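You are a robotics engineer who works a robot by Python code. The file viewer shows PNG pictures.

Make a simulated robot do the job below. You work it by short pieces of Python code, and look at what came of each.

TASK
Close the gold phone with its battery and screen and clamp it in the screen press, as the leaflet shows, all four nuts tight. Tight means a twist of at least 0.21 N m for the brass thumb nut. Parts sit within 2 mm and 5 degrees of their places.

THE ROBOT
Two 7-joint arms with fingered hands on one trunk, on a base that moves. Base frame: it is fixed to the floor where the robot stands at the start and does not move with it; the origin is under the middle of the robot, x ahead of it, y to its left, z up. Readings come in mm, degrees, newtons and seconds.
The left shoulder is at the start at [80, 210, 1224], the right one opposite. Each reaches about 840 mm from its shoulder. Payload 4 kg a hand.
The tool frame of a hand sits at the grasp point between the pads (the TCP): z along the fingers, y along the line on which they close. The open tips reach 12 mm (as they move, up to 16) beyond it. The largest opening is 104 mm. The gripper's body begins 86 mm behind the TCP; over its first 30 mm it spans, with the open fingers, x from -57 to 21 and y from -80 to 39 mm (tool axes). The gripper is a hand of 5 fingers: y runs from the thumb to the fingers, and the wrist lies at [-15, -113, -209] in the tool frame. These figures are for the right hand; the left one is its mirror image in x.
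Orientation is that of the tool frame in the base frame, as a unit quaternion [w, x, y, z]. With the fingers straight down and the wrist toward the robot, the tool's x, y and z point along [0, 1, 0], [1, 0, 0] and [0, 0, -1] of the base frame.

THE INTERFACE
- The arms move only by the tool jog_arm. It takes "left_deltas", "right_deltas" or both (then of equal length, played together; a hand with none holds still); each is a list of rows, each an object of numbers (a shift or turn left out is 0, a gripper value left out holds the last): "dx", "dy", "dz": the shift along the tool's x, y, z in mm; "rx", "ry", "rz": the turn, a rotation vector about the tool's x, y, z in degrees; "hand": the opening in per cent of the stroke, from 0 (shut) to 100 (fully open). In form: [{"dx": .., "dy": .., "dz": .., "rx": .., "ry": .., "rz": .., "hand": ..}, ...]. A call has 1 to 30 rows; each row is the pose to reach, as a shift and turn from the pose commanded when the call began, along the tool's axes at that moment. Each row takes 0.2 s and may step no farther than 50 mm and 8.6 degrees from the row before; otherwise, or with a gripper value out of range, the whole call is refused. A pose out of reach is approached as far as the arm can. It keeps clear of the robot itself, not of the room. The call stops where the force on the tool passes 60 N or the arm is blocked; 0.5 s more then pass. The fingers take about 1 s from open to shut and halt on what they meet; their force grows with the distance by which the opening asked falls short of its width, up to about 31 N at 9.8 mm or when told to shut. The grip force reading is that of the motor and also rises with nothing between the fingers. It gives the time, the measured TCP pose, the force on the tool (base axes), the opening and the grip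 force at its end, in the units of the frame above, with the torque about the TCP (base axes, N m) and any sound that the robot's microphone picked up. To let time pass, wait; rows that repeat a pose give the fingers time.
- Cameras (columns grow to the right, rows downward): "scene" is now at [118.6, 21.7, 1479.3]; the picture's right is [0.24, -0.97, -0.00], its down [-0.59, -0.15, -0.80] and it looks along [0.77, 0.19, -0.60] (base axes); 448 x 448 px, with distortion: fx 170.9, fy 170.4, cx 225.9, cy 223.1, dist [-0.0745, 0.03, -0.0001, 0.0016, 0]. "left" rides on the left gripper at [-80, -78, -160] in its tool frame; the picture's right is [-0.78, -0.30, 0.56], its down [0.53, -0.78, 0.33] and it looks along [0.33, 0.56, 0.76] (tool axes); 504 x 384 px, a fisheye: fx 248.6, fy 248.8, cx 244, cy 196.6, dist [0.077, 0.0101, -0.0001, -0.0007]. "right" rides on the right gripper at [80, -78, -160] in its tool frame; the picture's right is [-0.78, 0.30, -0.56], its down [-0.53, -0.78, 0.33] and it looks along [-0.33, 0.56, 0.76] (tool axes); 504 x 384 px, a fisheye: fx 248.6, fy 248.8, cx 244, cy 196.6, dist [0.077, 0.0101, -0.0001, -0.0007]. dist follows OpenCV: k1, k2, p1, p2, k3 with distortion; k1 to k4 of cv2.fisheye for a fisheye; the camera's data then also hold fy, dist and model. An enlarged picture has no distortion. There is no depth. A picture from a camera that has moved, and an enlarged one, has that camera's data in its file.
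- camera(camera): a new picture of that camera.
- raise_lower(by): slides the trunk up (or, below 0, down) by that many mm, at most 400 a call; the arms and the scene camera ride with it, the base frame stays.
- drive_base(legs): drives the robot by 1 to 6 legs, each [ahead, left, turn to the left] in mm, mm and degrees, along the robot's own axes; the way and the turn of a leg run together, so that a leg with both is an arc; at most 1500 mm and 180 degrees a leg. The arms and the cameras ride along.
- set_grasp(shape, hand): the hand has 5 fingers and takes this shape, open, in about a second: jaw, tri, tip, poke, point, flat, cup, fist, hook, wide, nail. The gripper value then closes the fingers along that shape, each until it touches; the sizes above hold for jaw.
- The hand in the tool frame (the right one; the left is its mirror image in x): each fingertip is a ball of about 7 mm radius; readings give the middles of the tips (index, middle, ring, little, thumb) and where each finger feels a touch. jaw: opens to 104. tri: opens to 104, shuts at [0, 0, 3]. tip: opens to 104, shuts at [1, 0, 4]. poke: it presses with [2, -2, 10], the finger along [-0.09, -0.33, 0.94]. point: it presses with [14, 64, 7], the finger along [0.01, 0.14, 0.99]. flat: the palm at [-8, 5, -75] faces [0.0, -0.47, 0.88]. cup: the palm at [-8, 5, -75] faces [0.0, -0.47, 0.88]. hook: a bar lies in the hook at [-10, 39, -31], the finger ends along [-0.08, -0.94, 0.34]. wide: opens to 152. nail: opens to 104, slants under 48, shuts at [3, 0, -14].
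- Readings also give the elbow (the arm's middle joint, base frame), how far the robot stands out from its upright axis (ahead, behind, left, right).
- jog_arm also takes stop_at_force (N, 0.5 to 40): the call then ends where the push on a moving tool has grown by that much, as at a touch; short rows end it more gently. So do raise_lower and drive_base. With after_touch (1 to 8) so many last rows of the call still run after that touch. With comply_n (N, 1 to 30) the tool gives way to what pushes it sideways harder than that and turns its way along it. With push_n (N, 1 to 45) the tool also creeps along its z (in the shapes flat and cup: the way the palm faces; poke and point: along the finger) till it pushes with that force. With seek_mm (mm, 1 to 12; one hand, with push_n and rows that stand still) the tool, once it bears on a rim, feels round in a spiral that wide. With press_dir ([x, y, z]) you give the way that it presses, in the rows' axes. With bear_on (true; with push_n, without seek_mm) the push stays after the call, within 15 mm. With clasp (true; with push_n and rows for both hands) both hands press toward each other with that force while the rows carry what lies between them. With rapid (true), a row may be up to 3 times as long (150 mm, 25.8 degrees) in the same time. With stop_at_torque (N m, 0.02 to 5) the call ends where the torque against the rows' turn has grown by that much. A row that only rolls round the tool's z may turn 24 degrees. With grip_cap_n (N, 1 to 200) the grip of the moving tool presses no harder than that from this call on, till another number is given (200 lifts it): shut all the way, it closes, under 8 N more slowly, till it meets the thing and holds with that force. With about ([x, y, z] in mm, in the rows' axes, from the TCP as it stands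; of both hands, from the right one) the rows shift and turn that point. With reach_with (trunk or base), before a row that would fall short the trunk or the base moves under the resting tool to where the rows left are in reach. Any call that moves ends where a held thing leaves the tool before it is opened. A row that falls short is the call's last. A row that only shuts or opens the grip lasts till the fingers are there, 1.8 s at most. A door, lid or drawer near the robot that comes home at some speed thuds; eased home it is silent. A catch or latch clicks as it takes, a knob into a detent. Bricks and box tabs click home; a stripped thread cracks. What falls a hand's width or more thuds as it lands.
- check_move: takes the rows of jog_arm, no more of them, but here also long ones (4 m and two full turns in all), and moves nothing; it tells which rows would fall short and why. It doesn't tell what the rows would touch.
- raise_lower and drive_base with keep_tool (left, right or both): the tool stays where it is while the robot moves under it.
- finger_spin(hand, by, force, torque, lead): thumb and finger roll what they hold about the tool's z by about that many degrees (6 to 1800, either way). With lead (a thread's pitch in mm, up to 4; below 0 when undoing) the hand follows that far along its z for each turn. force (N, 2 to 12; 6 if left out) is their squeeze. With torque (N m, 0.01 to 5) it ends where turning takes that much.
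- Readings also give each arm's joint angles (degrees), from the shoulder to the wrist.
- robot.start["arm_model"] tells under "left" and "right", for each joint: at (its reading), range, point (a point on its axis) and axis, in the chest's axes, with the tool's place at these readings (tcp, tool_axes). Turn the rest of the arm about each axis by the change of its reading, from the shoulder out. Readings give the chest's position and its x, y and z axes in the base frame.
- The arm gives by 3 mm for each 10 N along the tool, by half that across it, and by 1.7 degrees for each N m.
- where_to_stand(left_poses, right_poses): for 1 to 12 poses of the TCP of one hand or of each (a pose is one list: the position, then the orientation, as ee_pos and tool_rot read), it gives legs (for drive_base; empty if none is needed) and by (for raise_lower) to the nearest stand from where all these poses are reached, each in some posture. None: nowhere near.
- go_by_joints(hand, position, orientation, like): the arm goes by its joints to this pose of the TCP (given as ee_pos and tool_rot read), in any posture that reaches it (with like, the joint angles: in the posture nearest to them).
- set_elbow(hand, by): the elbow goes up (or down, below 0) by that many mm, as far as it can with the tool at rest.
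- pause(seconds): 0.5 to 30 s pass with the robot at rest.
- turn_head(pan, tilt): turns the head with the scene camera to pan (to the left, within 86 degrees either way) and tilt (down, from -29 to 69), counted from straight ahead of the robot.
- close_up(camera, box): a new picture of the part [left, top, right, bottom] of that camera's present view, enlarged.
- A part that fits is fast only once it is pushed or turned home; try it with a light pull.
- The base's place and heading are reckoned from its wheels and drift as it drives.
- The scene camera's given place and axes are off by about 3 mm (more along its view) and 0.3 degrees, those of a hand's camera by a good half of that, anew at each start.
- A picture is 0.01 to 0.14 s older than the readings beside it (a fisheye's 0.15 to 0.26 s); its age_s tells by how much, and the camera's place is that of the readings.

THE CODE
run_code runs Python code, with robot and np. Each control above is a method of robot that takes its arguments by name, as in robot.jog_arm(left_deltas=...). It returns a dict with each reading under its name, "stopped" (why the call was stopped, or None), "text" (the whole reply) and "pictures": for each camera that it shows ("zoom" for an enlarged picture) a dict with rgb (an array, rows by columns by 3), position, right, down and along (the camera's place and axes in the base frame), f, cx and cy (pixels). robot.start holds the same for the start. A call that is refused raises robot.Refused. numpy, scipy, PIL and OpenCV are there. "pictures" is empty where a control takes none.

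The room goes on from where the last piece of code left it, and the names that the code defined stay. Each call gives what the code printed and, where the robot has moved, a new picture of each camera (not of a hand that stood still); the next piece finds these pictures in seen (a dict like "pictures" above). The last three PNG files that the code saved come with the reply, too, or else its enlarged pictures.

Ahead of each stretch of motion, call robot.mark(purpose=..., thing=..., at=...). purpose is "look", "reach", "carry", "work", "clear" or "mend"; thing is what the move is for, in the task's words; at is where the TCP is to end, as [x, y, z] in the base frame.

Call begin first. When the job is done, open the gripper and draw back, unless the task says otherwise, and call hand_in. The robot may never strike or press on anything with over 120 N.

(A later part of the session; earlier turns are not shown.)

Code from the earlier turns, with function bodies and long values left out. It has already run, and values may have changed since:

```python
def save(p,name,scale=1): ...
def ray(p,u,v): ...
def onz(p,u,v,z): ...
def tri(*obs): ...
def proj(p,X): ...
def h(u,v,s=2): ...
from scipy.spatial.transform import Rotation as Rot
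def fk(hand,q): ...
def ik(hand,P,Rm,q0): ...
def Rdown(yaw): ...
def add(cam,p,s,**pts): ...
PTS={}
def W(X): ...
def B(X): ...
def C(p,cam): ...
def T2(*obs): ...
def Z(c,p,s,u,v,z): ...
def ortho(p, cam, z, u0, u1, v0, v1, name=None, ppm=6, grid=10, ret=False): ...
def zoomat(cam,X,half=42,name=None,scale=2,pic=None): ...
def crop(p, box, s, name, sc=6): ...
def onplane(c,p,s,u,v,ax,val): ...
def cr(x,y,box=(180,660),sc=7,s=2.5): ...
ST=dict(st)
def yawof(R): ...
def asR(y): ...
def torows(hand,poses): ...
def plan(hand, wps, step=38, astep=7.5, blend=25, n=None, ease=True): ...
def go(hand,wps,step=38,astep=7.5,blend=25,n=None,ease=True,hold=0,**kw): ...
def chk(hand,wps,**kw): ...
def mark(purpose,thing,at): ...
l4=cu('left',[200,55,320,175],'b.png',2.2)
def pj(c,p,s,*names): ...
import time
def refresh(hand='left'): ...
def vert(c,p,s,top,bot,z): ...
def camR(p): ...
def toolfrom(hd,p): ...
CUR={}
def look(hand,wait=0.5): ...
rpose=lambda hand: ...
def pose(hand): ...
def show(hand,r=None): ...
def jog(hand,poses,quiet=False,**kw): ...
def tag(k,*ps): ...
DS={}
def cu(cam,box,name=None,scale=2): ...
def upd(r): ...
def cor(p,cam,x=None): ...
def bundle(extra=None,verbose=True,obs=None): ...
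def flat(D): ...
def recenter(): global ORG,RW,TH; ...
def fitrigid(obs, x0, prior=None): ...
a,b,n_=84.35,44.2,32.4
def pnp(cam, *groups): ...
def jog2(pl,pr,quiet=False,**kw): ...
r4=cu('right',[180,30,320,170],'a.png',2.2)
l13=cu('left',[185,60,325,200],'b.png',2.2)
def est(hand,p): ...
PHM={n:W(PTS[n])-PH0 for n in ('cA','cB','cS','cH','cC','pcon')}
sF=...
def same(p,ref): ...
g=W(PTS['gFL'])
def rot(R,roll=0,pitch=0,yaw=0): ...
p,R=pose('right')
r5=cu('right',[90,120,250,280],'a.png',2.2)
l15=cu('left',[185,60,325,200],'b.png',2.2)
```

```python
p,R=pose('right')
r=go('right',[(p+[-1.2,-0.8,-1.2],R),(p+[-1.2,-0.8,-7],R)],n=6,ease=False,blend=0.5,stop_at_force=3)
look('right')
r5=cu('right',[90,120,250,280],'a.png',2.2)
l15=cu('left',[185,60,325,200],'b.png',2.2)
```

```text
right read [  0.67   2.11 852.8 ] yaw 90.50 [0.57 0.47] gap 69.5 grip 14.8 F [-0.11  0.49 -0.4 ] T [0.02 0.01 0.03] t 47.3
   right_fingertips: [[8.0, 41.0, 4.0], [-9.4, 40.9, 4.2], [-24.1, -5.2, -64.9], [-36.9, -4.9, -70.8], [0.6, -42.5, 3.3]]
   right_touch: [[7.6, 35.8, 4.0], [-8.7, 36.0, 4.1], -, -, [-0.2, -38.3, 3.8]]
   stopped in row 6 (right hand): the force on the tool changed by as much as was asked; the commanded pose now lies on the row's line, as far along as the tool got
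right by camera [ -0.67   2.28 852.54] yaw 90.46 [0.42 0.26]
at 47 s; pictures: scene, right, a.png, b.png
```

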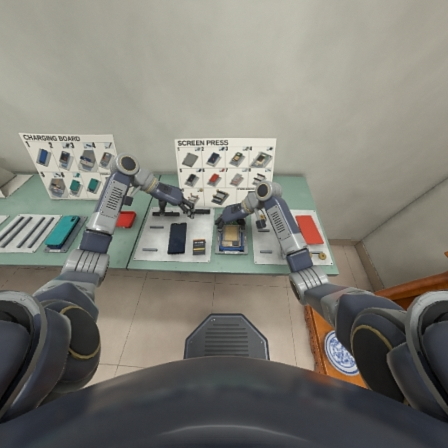

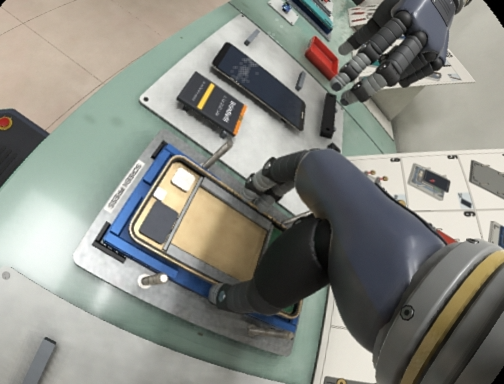

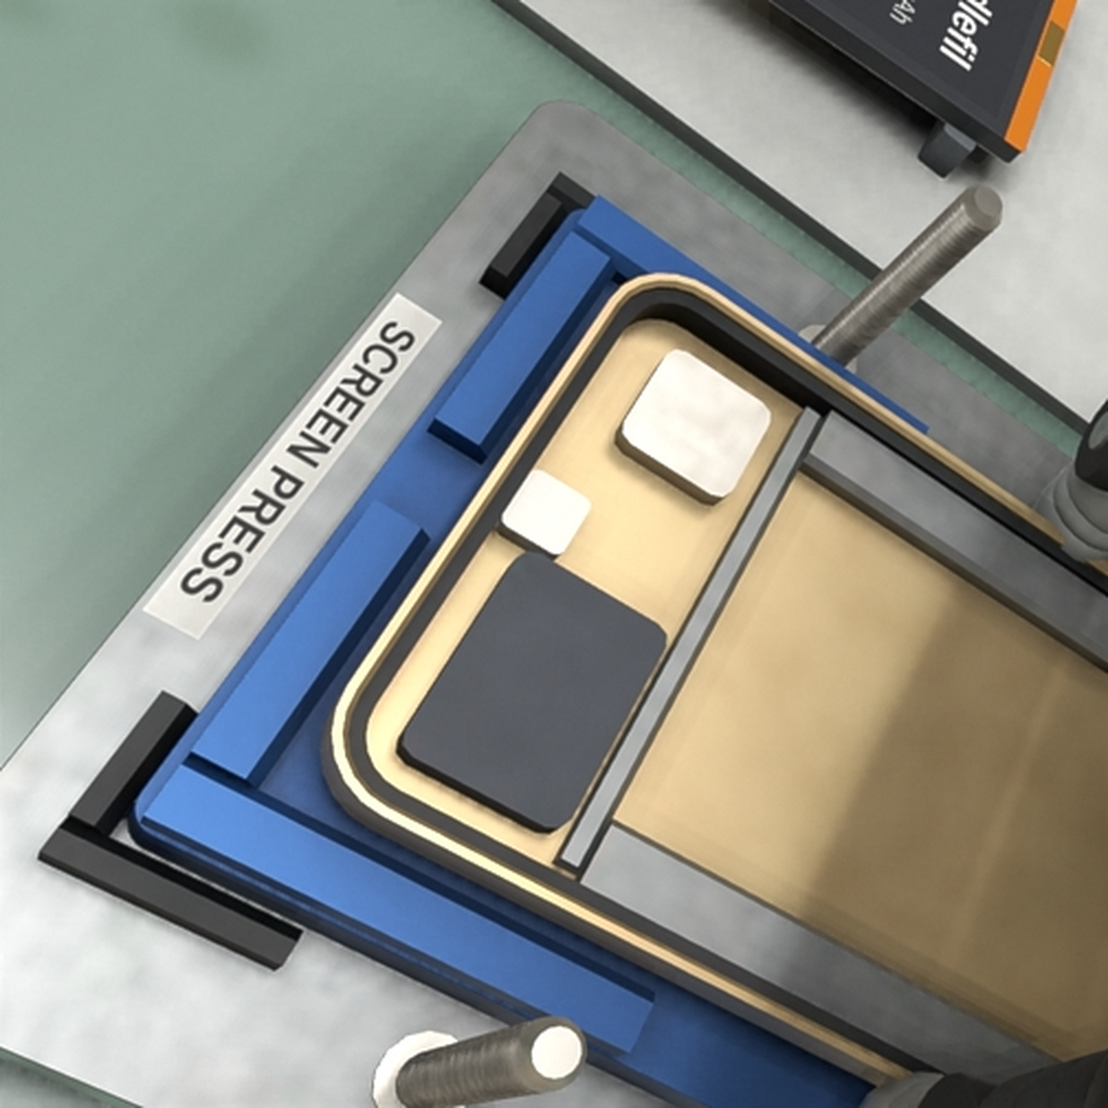

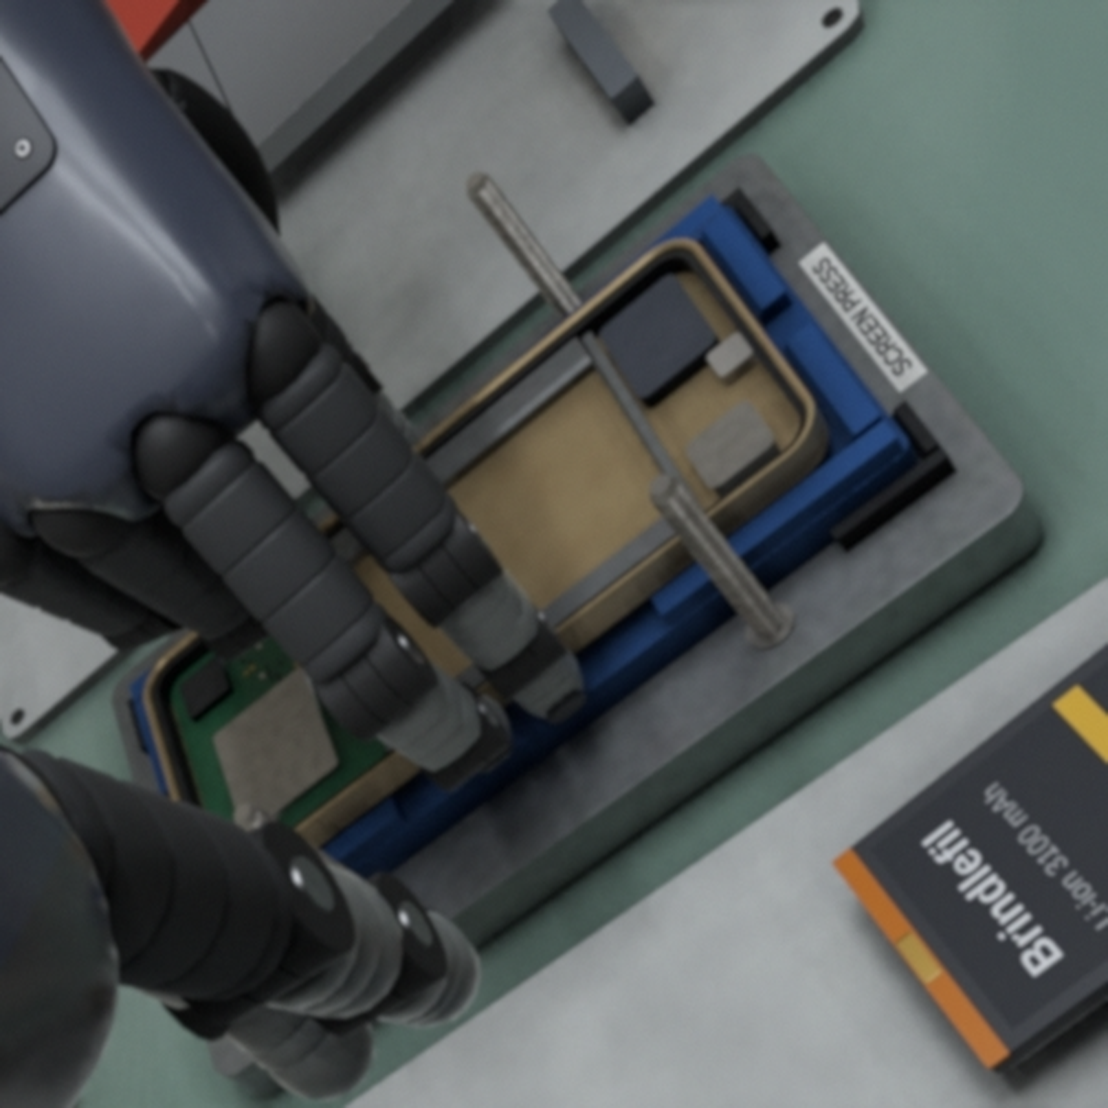

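```python
same(l15,l13)
pnp('right',(r5,2.2,dict(tFL=(985,204),tFR=(557,1053),lab1=(198,639),lab2=(143,609),lab3=(441,321),lab4=(397,292),gFR=(38,857),gFL=(559,172))))
xp=fitrigid([('right',r5,2.2,(696,423),PHM['cA']),('right',r5,2.2,(545,512),PHM['cB']),('right',r5,2.2,(536,688),PHM['cS']),
('left',l15,2.2,(730,447),PHM['cA']),('left',l15,2.2,(728,353),PHM['cB']),('left',l15,2.2,(657,334),PHM['cS']),('left',l15,2.2,(205,687),PHM['cC']),('left',l15,2.2,(276,757),PHM['cH'])],[0,0,854,0,0,0])
est('right',r5)
ortho(r5,'right',847.3,-95,0,-55,55,'a.png',ppm=9,grid=5)
```

```text
right pnp [ 1.08  0.63 -0.24 -0.03  0.08 -0.01] res [0.44 0.29 0.11 0.23 0.4  0.21 0.17 1.5 ]

pose [  0.31   1.37 853.85  -0.68  -0.1    0.53] res [0.25 0.16 0.53 0.21 0.25 0.22 0.37 0.93]
right est [  0.68   1.98 853.24] yaw 90.42
at 47 s; pictures: a.png
```

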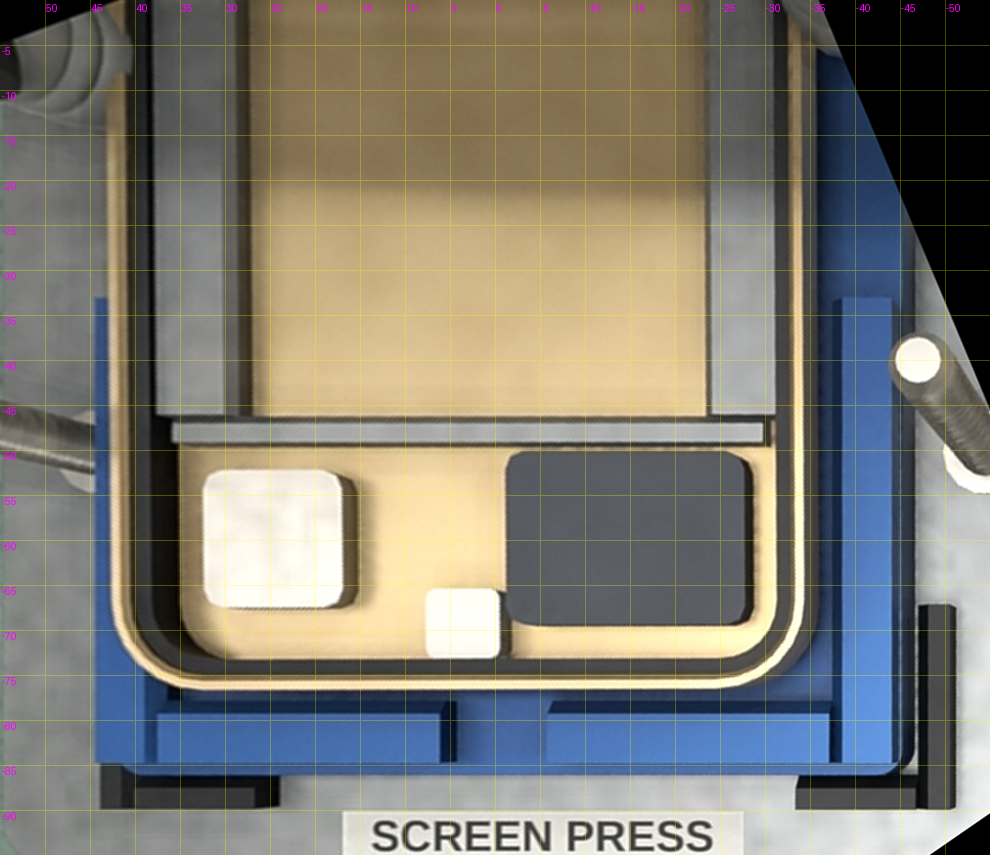

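```python
p,R=pose('right')
mark('clear','gold phone',p+[0,0,30])
p=p+[-0.4,-0.4,0]
r=jog('right',[(p,R,70),(p,R,76),(p+[0,0,1],R,82),(p+[0,0,5],R,84),(p+[0,0,16],R,84),(p+[0,0,30],R,84)])
look('right')
r5=cu('right',[90,120,250,280],'a.png',2.2)
l15=cu('left',[185,60,325,200],'b.png',2.2)
```

```text
right read [ -2.56   3.45 883.2 ] yaw 90.50 [0.57 0.47] gap 87.8 grip 0.0 F [-0.87  0.5   0.5 ] T [0.02 0.   0.01] t 49.3
   right_fingertips: [[8.6, 50.6, 4.0], [-8.7, 50.8, 3.7], [-24.7, -7.2, -55.4], [-37.0, -7.6, -61.6], [-0.5, -52.0, 3.2]]
right by camera [ -3.84   2.42 883.76] yaw 90.43 [0.52 0.31]
at 49 s; pictures: scene, right, a.png, b.png
```

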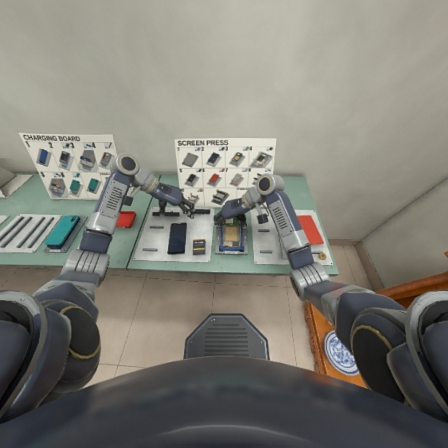

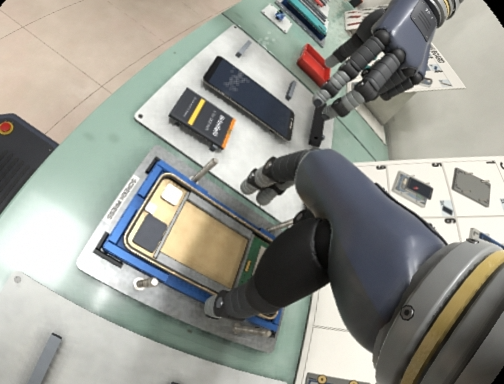

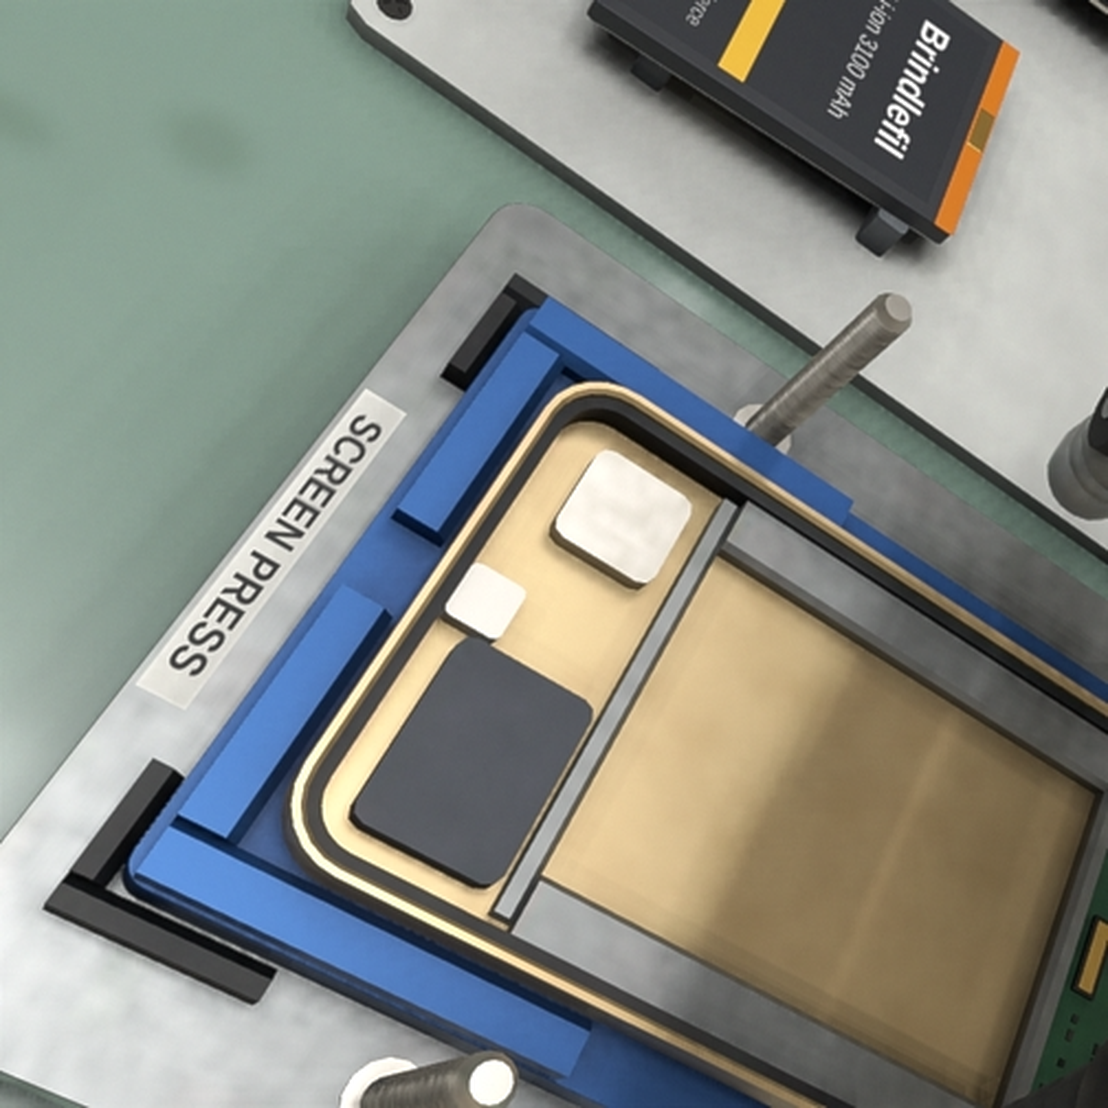

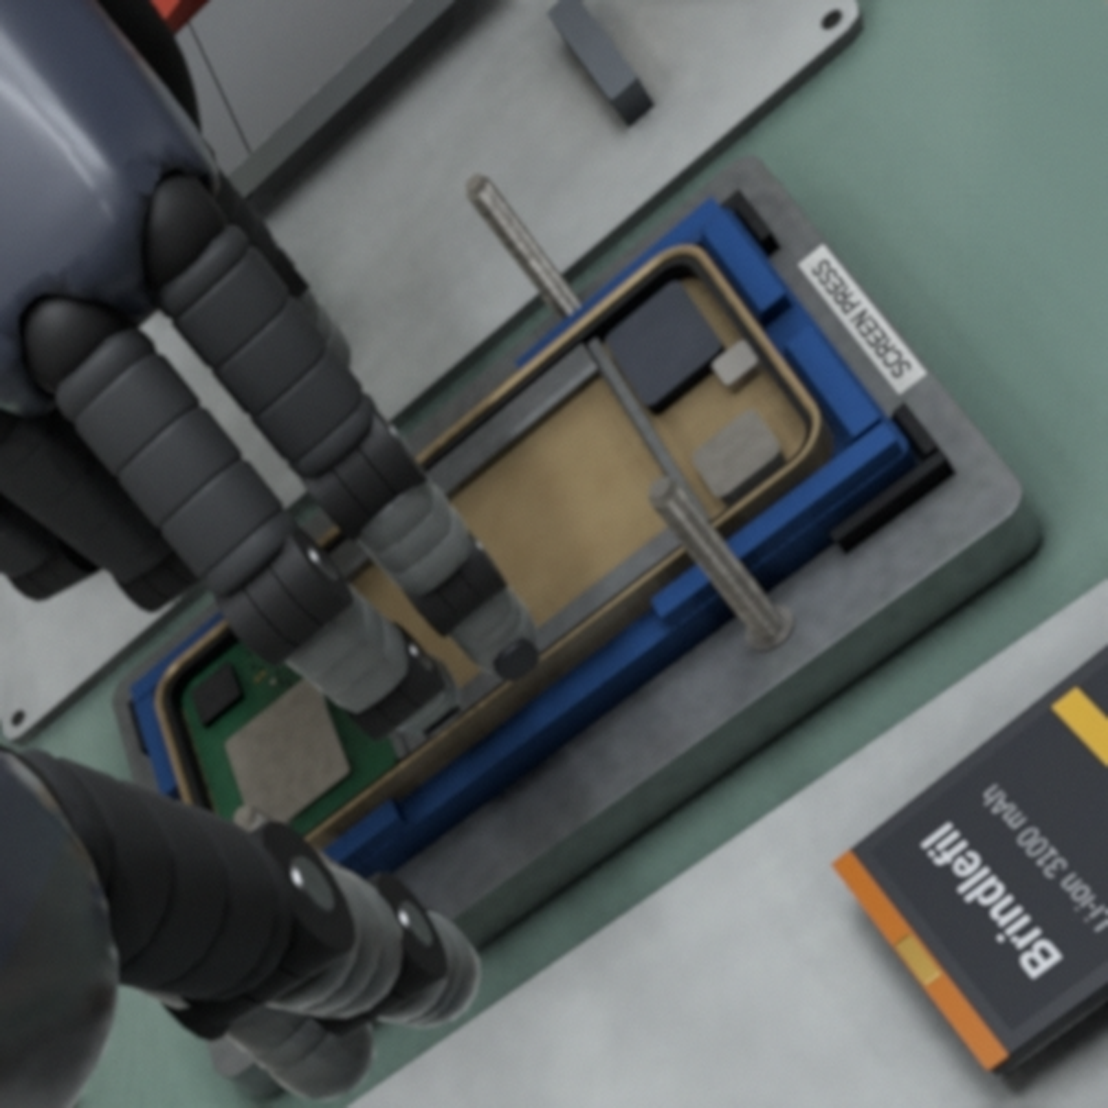

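```python
same(l15,l13)
pnp('right',(r5,2.2,dict(tFL=(895,308),tFR=(491,1081),lab1=(184,710),lab2=(135,684),lab3=(406,414),lab4=(367,388),gFR=(43,906),bcon=(981,130),yFR=(717,66),yBR=(744,83))))
xp=fitrigid([('right',r5,2.2,(623,516),PHM['cA']),('right',r5,2.2,(486,601),PHM['cB']),('right',r5,2.2,(474,759),PHM['cS']),('right',r5,2.2,(1094,957),PHM['pcon']),
('left',l15,2.2,(736,454),PHM['cA']),('left',l15,2.2,(734,361),PHM['cB']),('left',l15,2.2,(663,342),PHM['cS']),('left',l15,2.2,(215,694),PHM['cC']),('left',l15,2.2,(286,765),PHM['cH'])],[0,0,852,0,0,0])
est('right',r5); est('left',l13)
print('battery side',vert('right',r5,2.2,(935,222),(925,237),838.4),vert('left',l4,2.2,(634,425),(646,441),838.4))
BAT0=np.array([-73.4,129.9,838.5]); Rb=Rot.from_euler('z',5.55,degrees=True)
BAM={n:Rb.inv().apply(W(PTS[n])-BAT0) for n in ('yFL','yBL','yFR','yBR','baBL','baBR','baFL','bcon')}; print(BAM)
mark('reach','battery',[-73.4,129.9,862])
r=jog2(plan('left',[([-20,190,935],-89,85),([-73.4,129.9,895],-84.45,60),([-73.4,129.9,862],-84.45,58)]),plan('right',[([-3,0,915],90),([5,-120,935],90),([10,-210,935],90)]))
look('left'); look('right',0)
l16=cu('left',[215,165,345,295],'a.png',2.2)
r6=cu('right',[175,55,315,195],'b.png',2.2)
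```

```text
right pnp [-0.36  2.86  3.26 -0.02  0.03 -0.03] res [0.17 0.4  0.14 0.28 0.29 0.15 0.34 0.04 0.11 0.24]

pose [  0.24   0.94 850.56  -0.84   0.31   0.52] res [0.24 0.27 0.7  0.26 0.19 0.24 0.18 0.34 1.26]
right est [ -1.34   1.92 880.18] yaw 90.43
left est [ 11.48 212.55 933.95] yaw -90.08
battery side (array([-40.04, 108.79, 838.4 ]), array([-39.39, 108.64, 833.85])) (array([-110.21,  151.22,  838.4 ]), array([-110.29,  151.22,  834.66]))
{'yFL': array([-13.31,  22.11,   0.05]), 'yBL': array([-8.73, 22.31, -0.  ]), 'yFR': array([-13.44, -22.16,   0.37]), 'yBR': array([ -8.64, -22.06,   0.13]), 'baBL': array([34.71, 25.21, -0.1 ]), 'baBR': array([ 34.7 , -25.11,  -0.2 ]), 'baFL': array([-34.5 ,  24.5 ,  -0.21]), 'bcon': array([33.13,  1.15,  0.09])}
left read [-74.47 128.1  860.1 ] yaw -84.66 [ 0.08 -0.24] gap 59.5 grip 0.0 F [ 0.42 -0.3   0.1 ] T [ 0.01 -0.   -0.01] t 51.3
right read [  12.49 -211.08  937.2 ] yaw 90.03 [-0.04  0.36] gap 87.8 grip 0.0 F [ 0.31 -0.03 -0.3 ] T [ 0.01 -0.02 -0.03] t 51.3
   right_fingertips: [[8.6, 50.6, 4.0], [-8.7, 50.8, 3.7], [-24.7, -7.2, -55.4], [-37.0, -7.6, -61.6], [-0.5, -52.0, 3.2]]
left by camera [-74.82 128.02 860.51] yaw -84.57 [0.01 0.  ]
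right by camera [   9.76 -212.22  938.17] yaw 89.98 [-0.09  0.36]
at 51 s; pictures: scene, right, left, a.png, b.png
```

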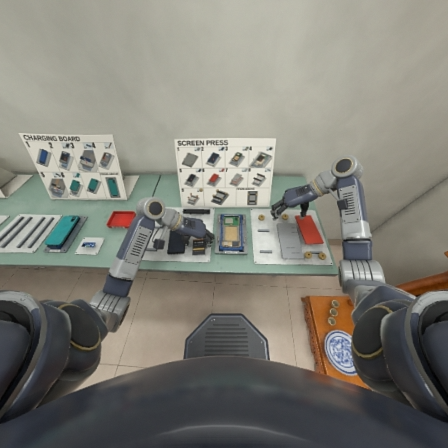

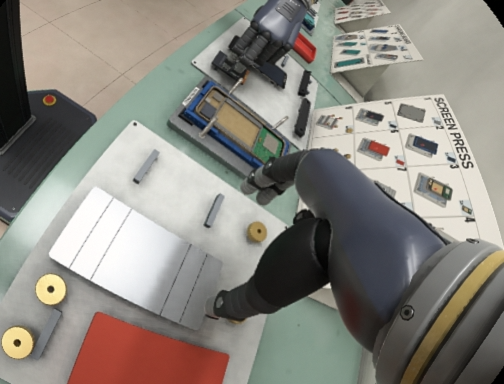

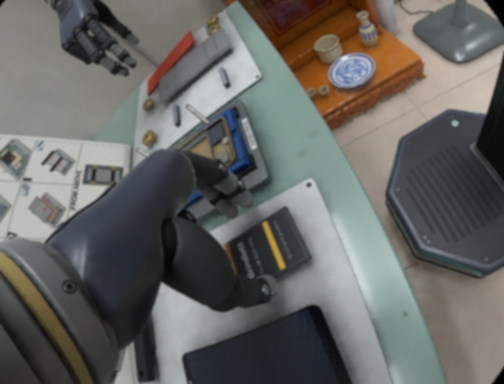

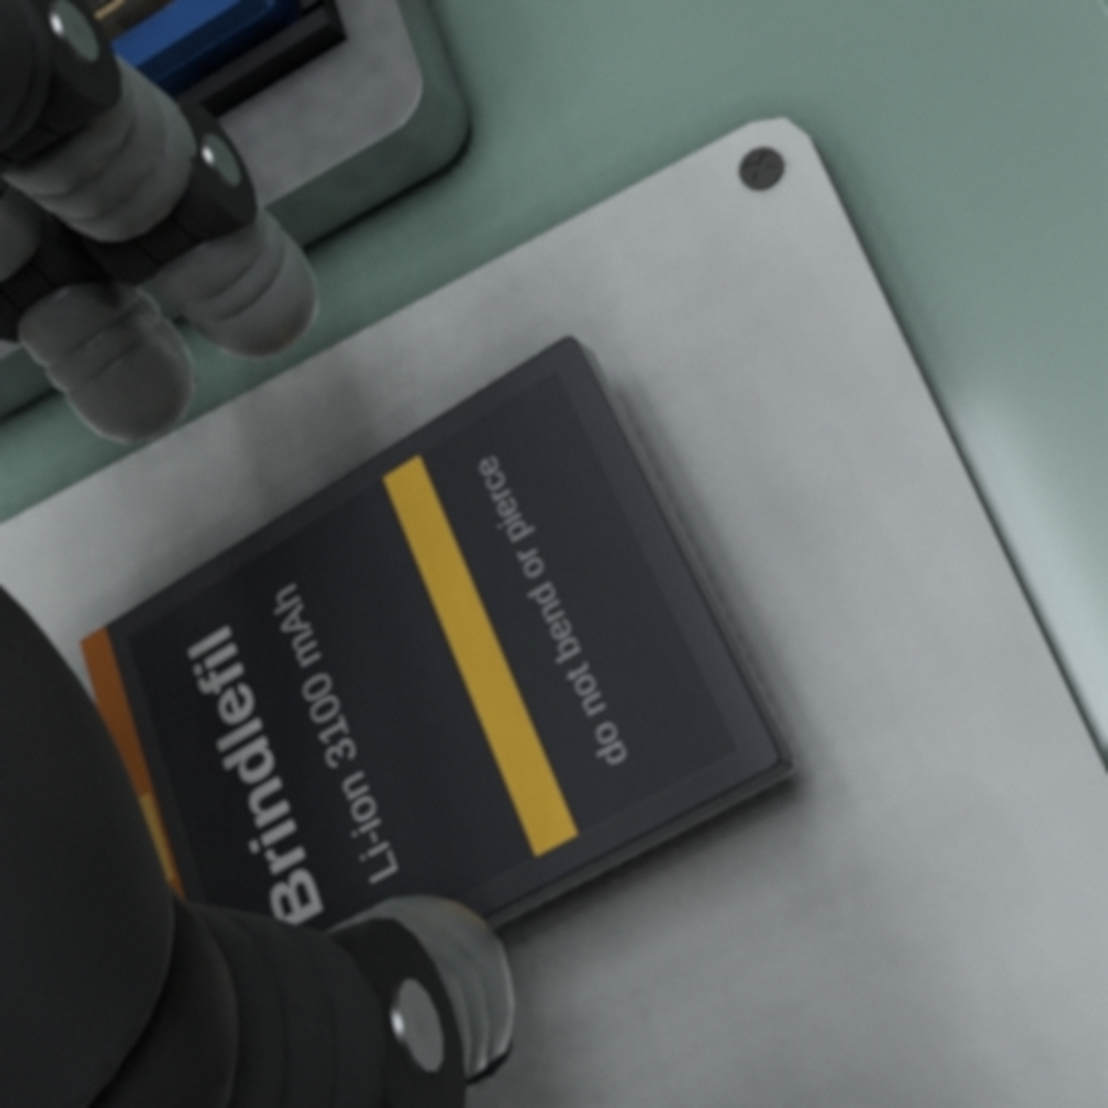

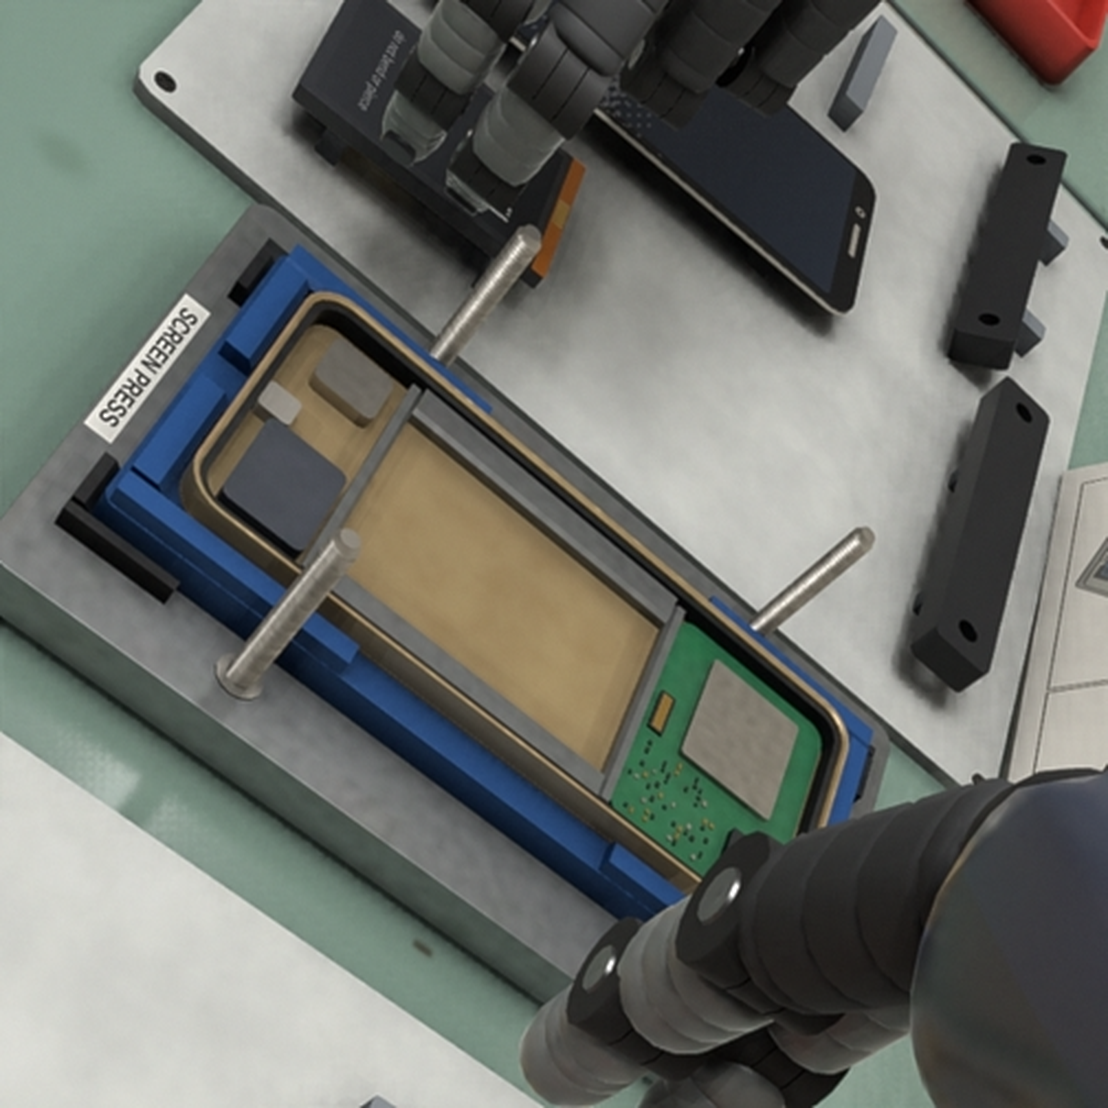

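```python
pnp('left',(l16,2.2,dict(LFR=(762,168),yFR=(420,455),yBR=(382,477),yFL=(578,834),yBL=(535,857),baBR=(80,641))))
pnp('right',(r6,2.2,dict(LFR=(165,82),tFL=(528,238),tFR=(348,545),tBL=(862,539),bFR=(239,677),lab1=(109,443),lab2=(84,423),lab3=(210,312),lab4=(186,293),gFR=(55,519),scam=(860,212),bcon=(560,215),b1R=(967,630))))
xp=fitrigid([('right',r6,2.2,(352,376),PHM['cA']),('right',r6,2.2,(279,402),PHM['cB']),('right',r6,2.2,(284,480),PHM['cS']),('right',r6,2.2,(662,711),PHM['pcon']),('right',r6,2.2,(740,738),PHM['cH']),
('left',l15,2.2,(736,454),PHM['cA']),('left',l15,2.2,(734,361),PHM['cB']),('left',l15,2.2,(663,342),PHM['cS']),('left',l15,2.2,(215,694),PHM['cC']),('left',l15,2.2,(286,765),PHM['cH'])],[0,0,852,0,0,0])
est('left',l16); est('right',r6)
for k in ('b1R','b1L','b2R','b2L'): print(k,W(PTS[k]))
print('bar side',vert('right',r6,2.2,(985,672),(962,692),842))
```

```text
left pnp [0.25 0.18 0.36 0.01 0.02 0.02] res [0.22 0.4  0.1  0.2  0.34 0.26]
right pnp [ 0.54  0.02 -0.51 -0.02  0.03 -0.02] res [0.1  0.55 0.46 0.56 0.32 0.24 0.17 0.39 0.37 0.64 0.37 0.2  2.06]

pose [  0.2    1.14 850.7   -0.97   0.46   0.36] res [0.57 0.53 0.56 0.47 0.8  0.22 0.2  0.13 0.33 1.24]
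left est [-74.84 128.02 860.01] yaw -84.60
right est [  10.14 -212.41  938.89] yaw 89.97
b1R [106.35 108.56 841.96]
b1L [107.25 214.4  841.54]
b2R [ 87.64 251.31 841.13]
b2L [ 87.23 357.49 840.88]
bar side (array([116.27, 103.24, 842.  ]), array([117.01, 102.89, 832.97]))
at 51 s; pictures: none, as the robot has not moved
```

```python
mark('reach','battery',[-73.4,129.9,840.2])
r=go('left',[([-73.6,129.5,840.2],-84.45,56)],step=8)
look('left'); l16=cu('left',[215,165,345,295],'a.png',2.2)
```

```text
left read [-72.34 131.64 843.2 ] yaw -84.55 [-0.02 -0.11] gap 59.4 grip 0.0 F [-0.42  0.52  0.  ] T [0.04 0.01 0.  ] t 52.4
   left_fingertips: [[-7.9, 37.2, 4.0], [9.3, 36.3, 3.2], [25.0, -6.4, -55.1], [36.8, -7.9, -62.2], [0.0, -36.6, 2.5]]
left by camera [-72.22 132.6  841.68] yaw -84.40 [ 0.15 -0.05]
at 52 s; pictures: scene, left, a.png
```

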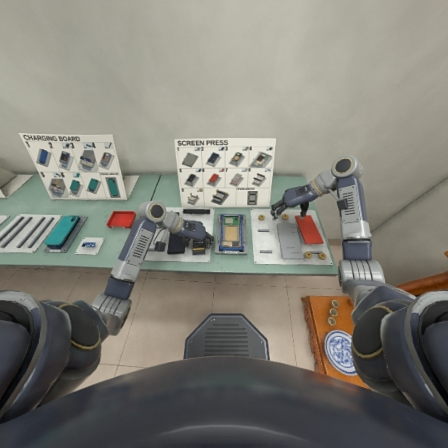

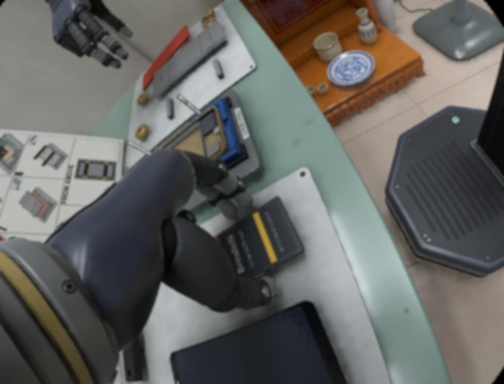

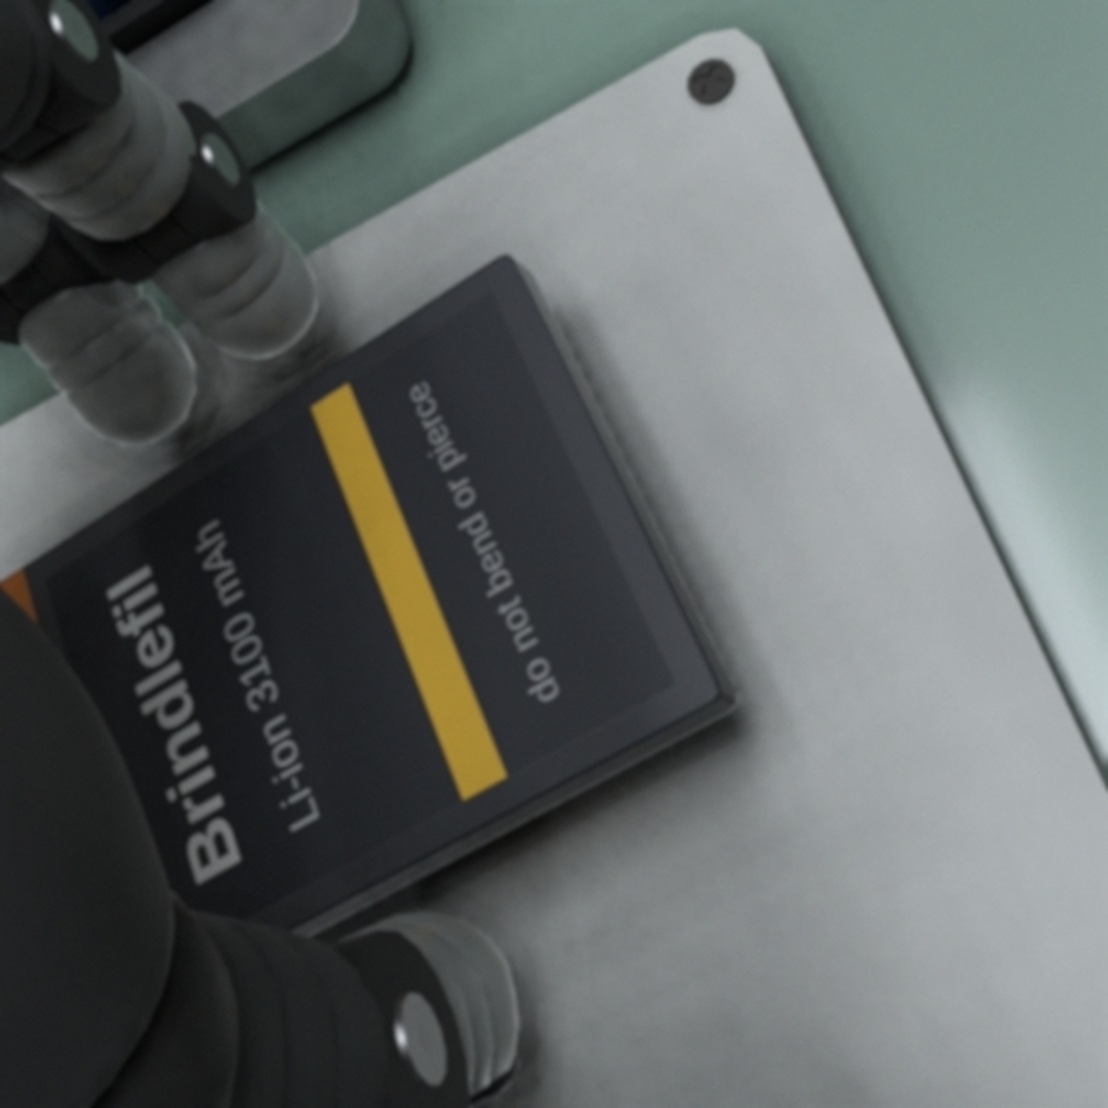

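```python
pnp('left',(l16,2.2,dict(LFR=(711,81),yFR=(349,383),yBR=(310,406),yFL=(507,778),yBL=(463,801))))
est('left',l16)
MEAS={}
def look(hand,wait=0.5,k=0.3):
    time.sleep(wait)
    p=robot.camera(camera=hand)['pictures'][hand]; P,R=toolfrom(hand,p); MEAS[hand]=(P,R)
    if hand in CUR:
        c,Rc=CUR[hand]; print(hand,'cam',P,'yaw %.2f'%yawof(R),np.degrees(R[:2,2]),'minus aim',P-c)
        CUR[hand]=(c+k*(P-c),Rot.from_rotvec(k*Rot.from_matrix(R@Rc.T).as_rotvec()).as_matrix()@Rc)
    else:
        CUR[hand]=(P,R); print(hand,'cam',P,'yaw %.2f'%yawof(R),np.degrees(R[:2,2]))
    return p
def est(hand,p):
    MEAS[hand]=toolfrom(hand,cor(p,hand,DS.get((hand,p['shot']),np.zeros(6)))); print(hand,'est',MEAS[hand][0],'yaw %.2f'%yawof(MEAS[hand][1]),'aim',pose(hand)[0]); return MEAS[hand]
CUR['left']=(np.array([-72.2,131.8,842.0]),Rdown(-84.45))
r=go('left',[([-73.4,129.9,840.1],-84.45,52)],n=2,ease=False)
p,R=pose('left')
r=jog('left',[(p,R,0)],grip_cap_n=8)
look('left'); l17=cu('left',[215,165,345,295],'a.png',2.2)
```

```text
left pnp [-0.56 -2.19 -0.64  0.07 -0.01  0.02] res [0.19 0.46 0.1  0.17 0.24]
left est [-73.05 130.78 843.29] yaw -84.45
left read [-72.   128.97 839.6 ] yaw -84.66 [0. 0.] gap 52.6 grip 0.0 F [0.36 0.06 0.3 ] T [ 0.03 -0.    0.  ] t 53.3
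   left_fingertips: [[-8.3, 33.1, 4.1], [8.9, 34.4, 3.3], [25.0, -6.4, -55.1], [34.9, -7.9, -62.1], [0.1, -34.2, 2.8]]
left read [-71.83 129.11 839.4 ] yaw -84.66 [0. 0.] gap 46.6 grip 8.2 F [-0.24  0.44 -0.4 ] T [ 0.01 -0.01  0.  ] t 54.4
   left_mean force: [-0.24, 0.24, 0.24]
   left_fingertips: [[-8.5, 30.6, 4.6], [8.9, 30.2, 2.8], [25.0, -6.5, -59.7], [35.6, -6.8, -65.3], [-0.4, -29.2, 3.3]]
   left_touch: [[-7.7, 25.1, 4.1], [9.0, 25.3, 2.3], -, -, [0.1, -25.1, 2.9]]
left cam [-72.6  130.86 838.98] yaw -84.47 [ 0.04 -0.01] minus aim [ 0.8   0.96 -1.12]
at 54 s; pictures: scene, left, a.png
```

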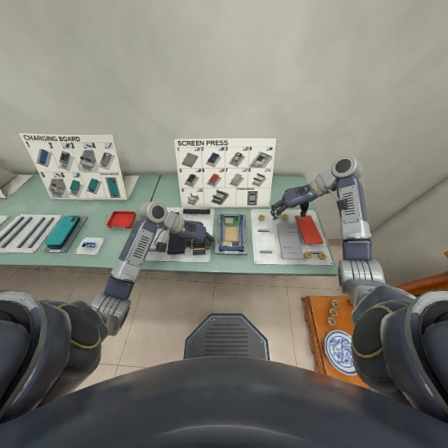

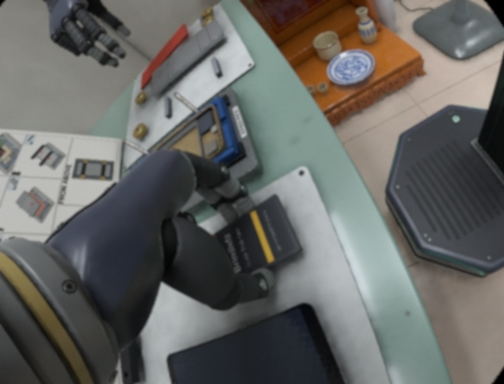

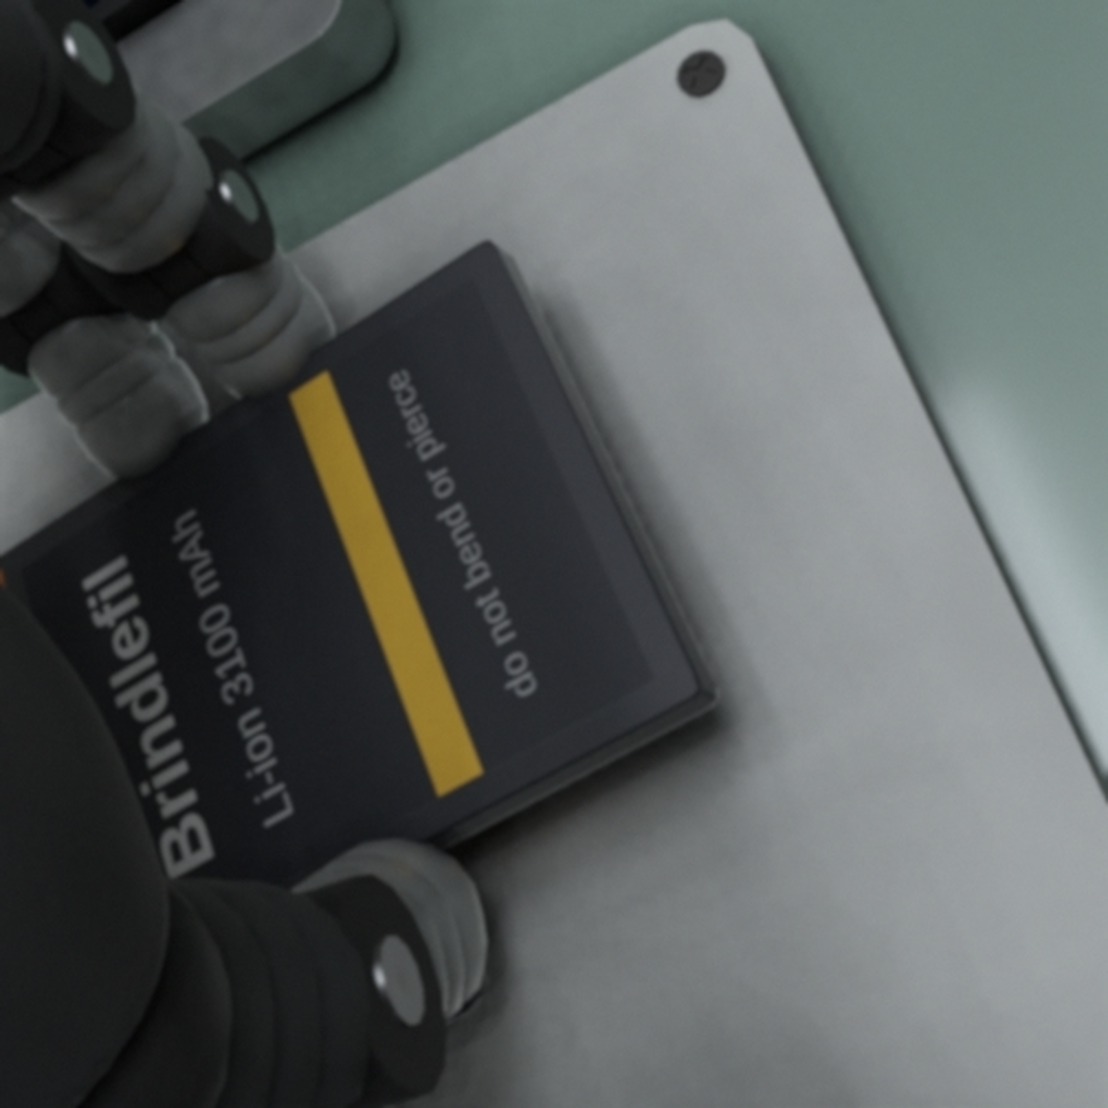

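```python
mark('carry','battery',[-10.5,1,861])
p,R=pose('left')
r=go('left',[(p+[0,0,20],R),([-66,122,902],-85),([-10.5,1,902],-89.6),([-10.5,1,880],-89.6)]+[([-10.5,1,866],-89.6)],blend=18,step=22,hold=1)
look('left'); l18=cu('left',[215,135,375,295],'a.png',2.2)
r7=cu('right',[175,55,315,195],'b.png',2.2)
```

```text
left read [ -9.07  -0.53 867.7 ] yaw -89.39 [0. 0.] gap 46.6 grip 8.4 F [0.21 0.23 0.2 ] T [ 0.02 -0.01  0.02] t 57.4
   left_fingertips: [[-8.5, 30.6, 4.6], [8.9, 30.2, 2.8], [24.1, -4.9, -64.2], [37.6, -5.9, -69.4], [-0.2, -31.1, 2.9]]
   left_touch: [[-8.4, 26.0, 4.4], [9.5, 25.0, 2.5], -, -, [1.1, -24.7, 3.7]]
left cam [ -9.8   -0.52 866.55] yaw -89.41 [-0.06  0.05] minus aim [ 0.7  -1.52  0.55]
at 57 s; pictures: scene, left, a.png, b.png
```

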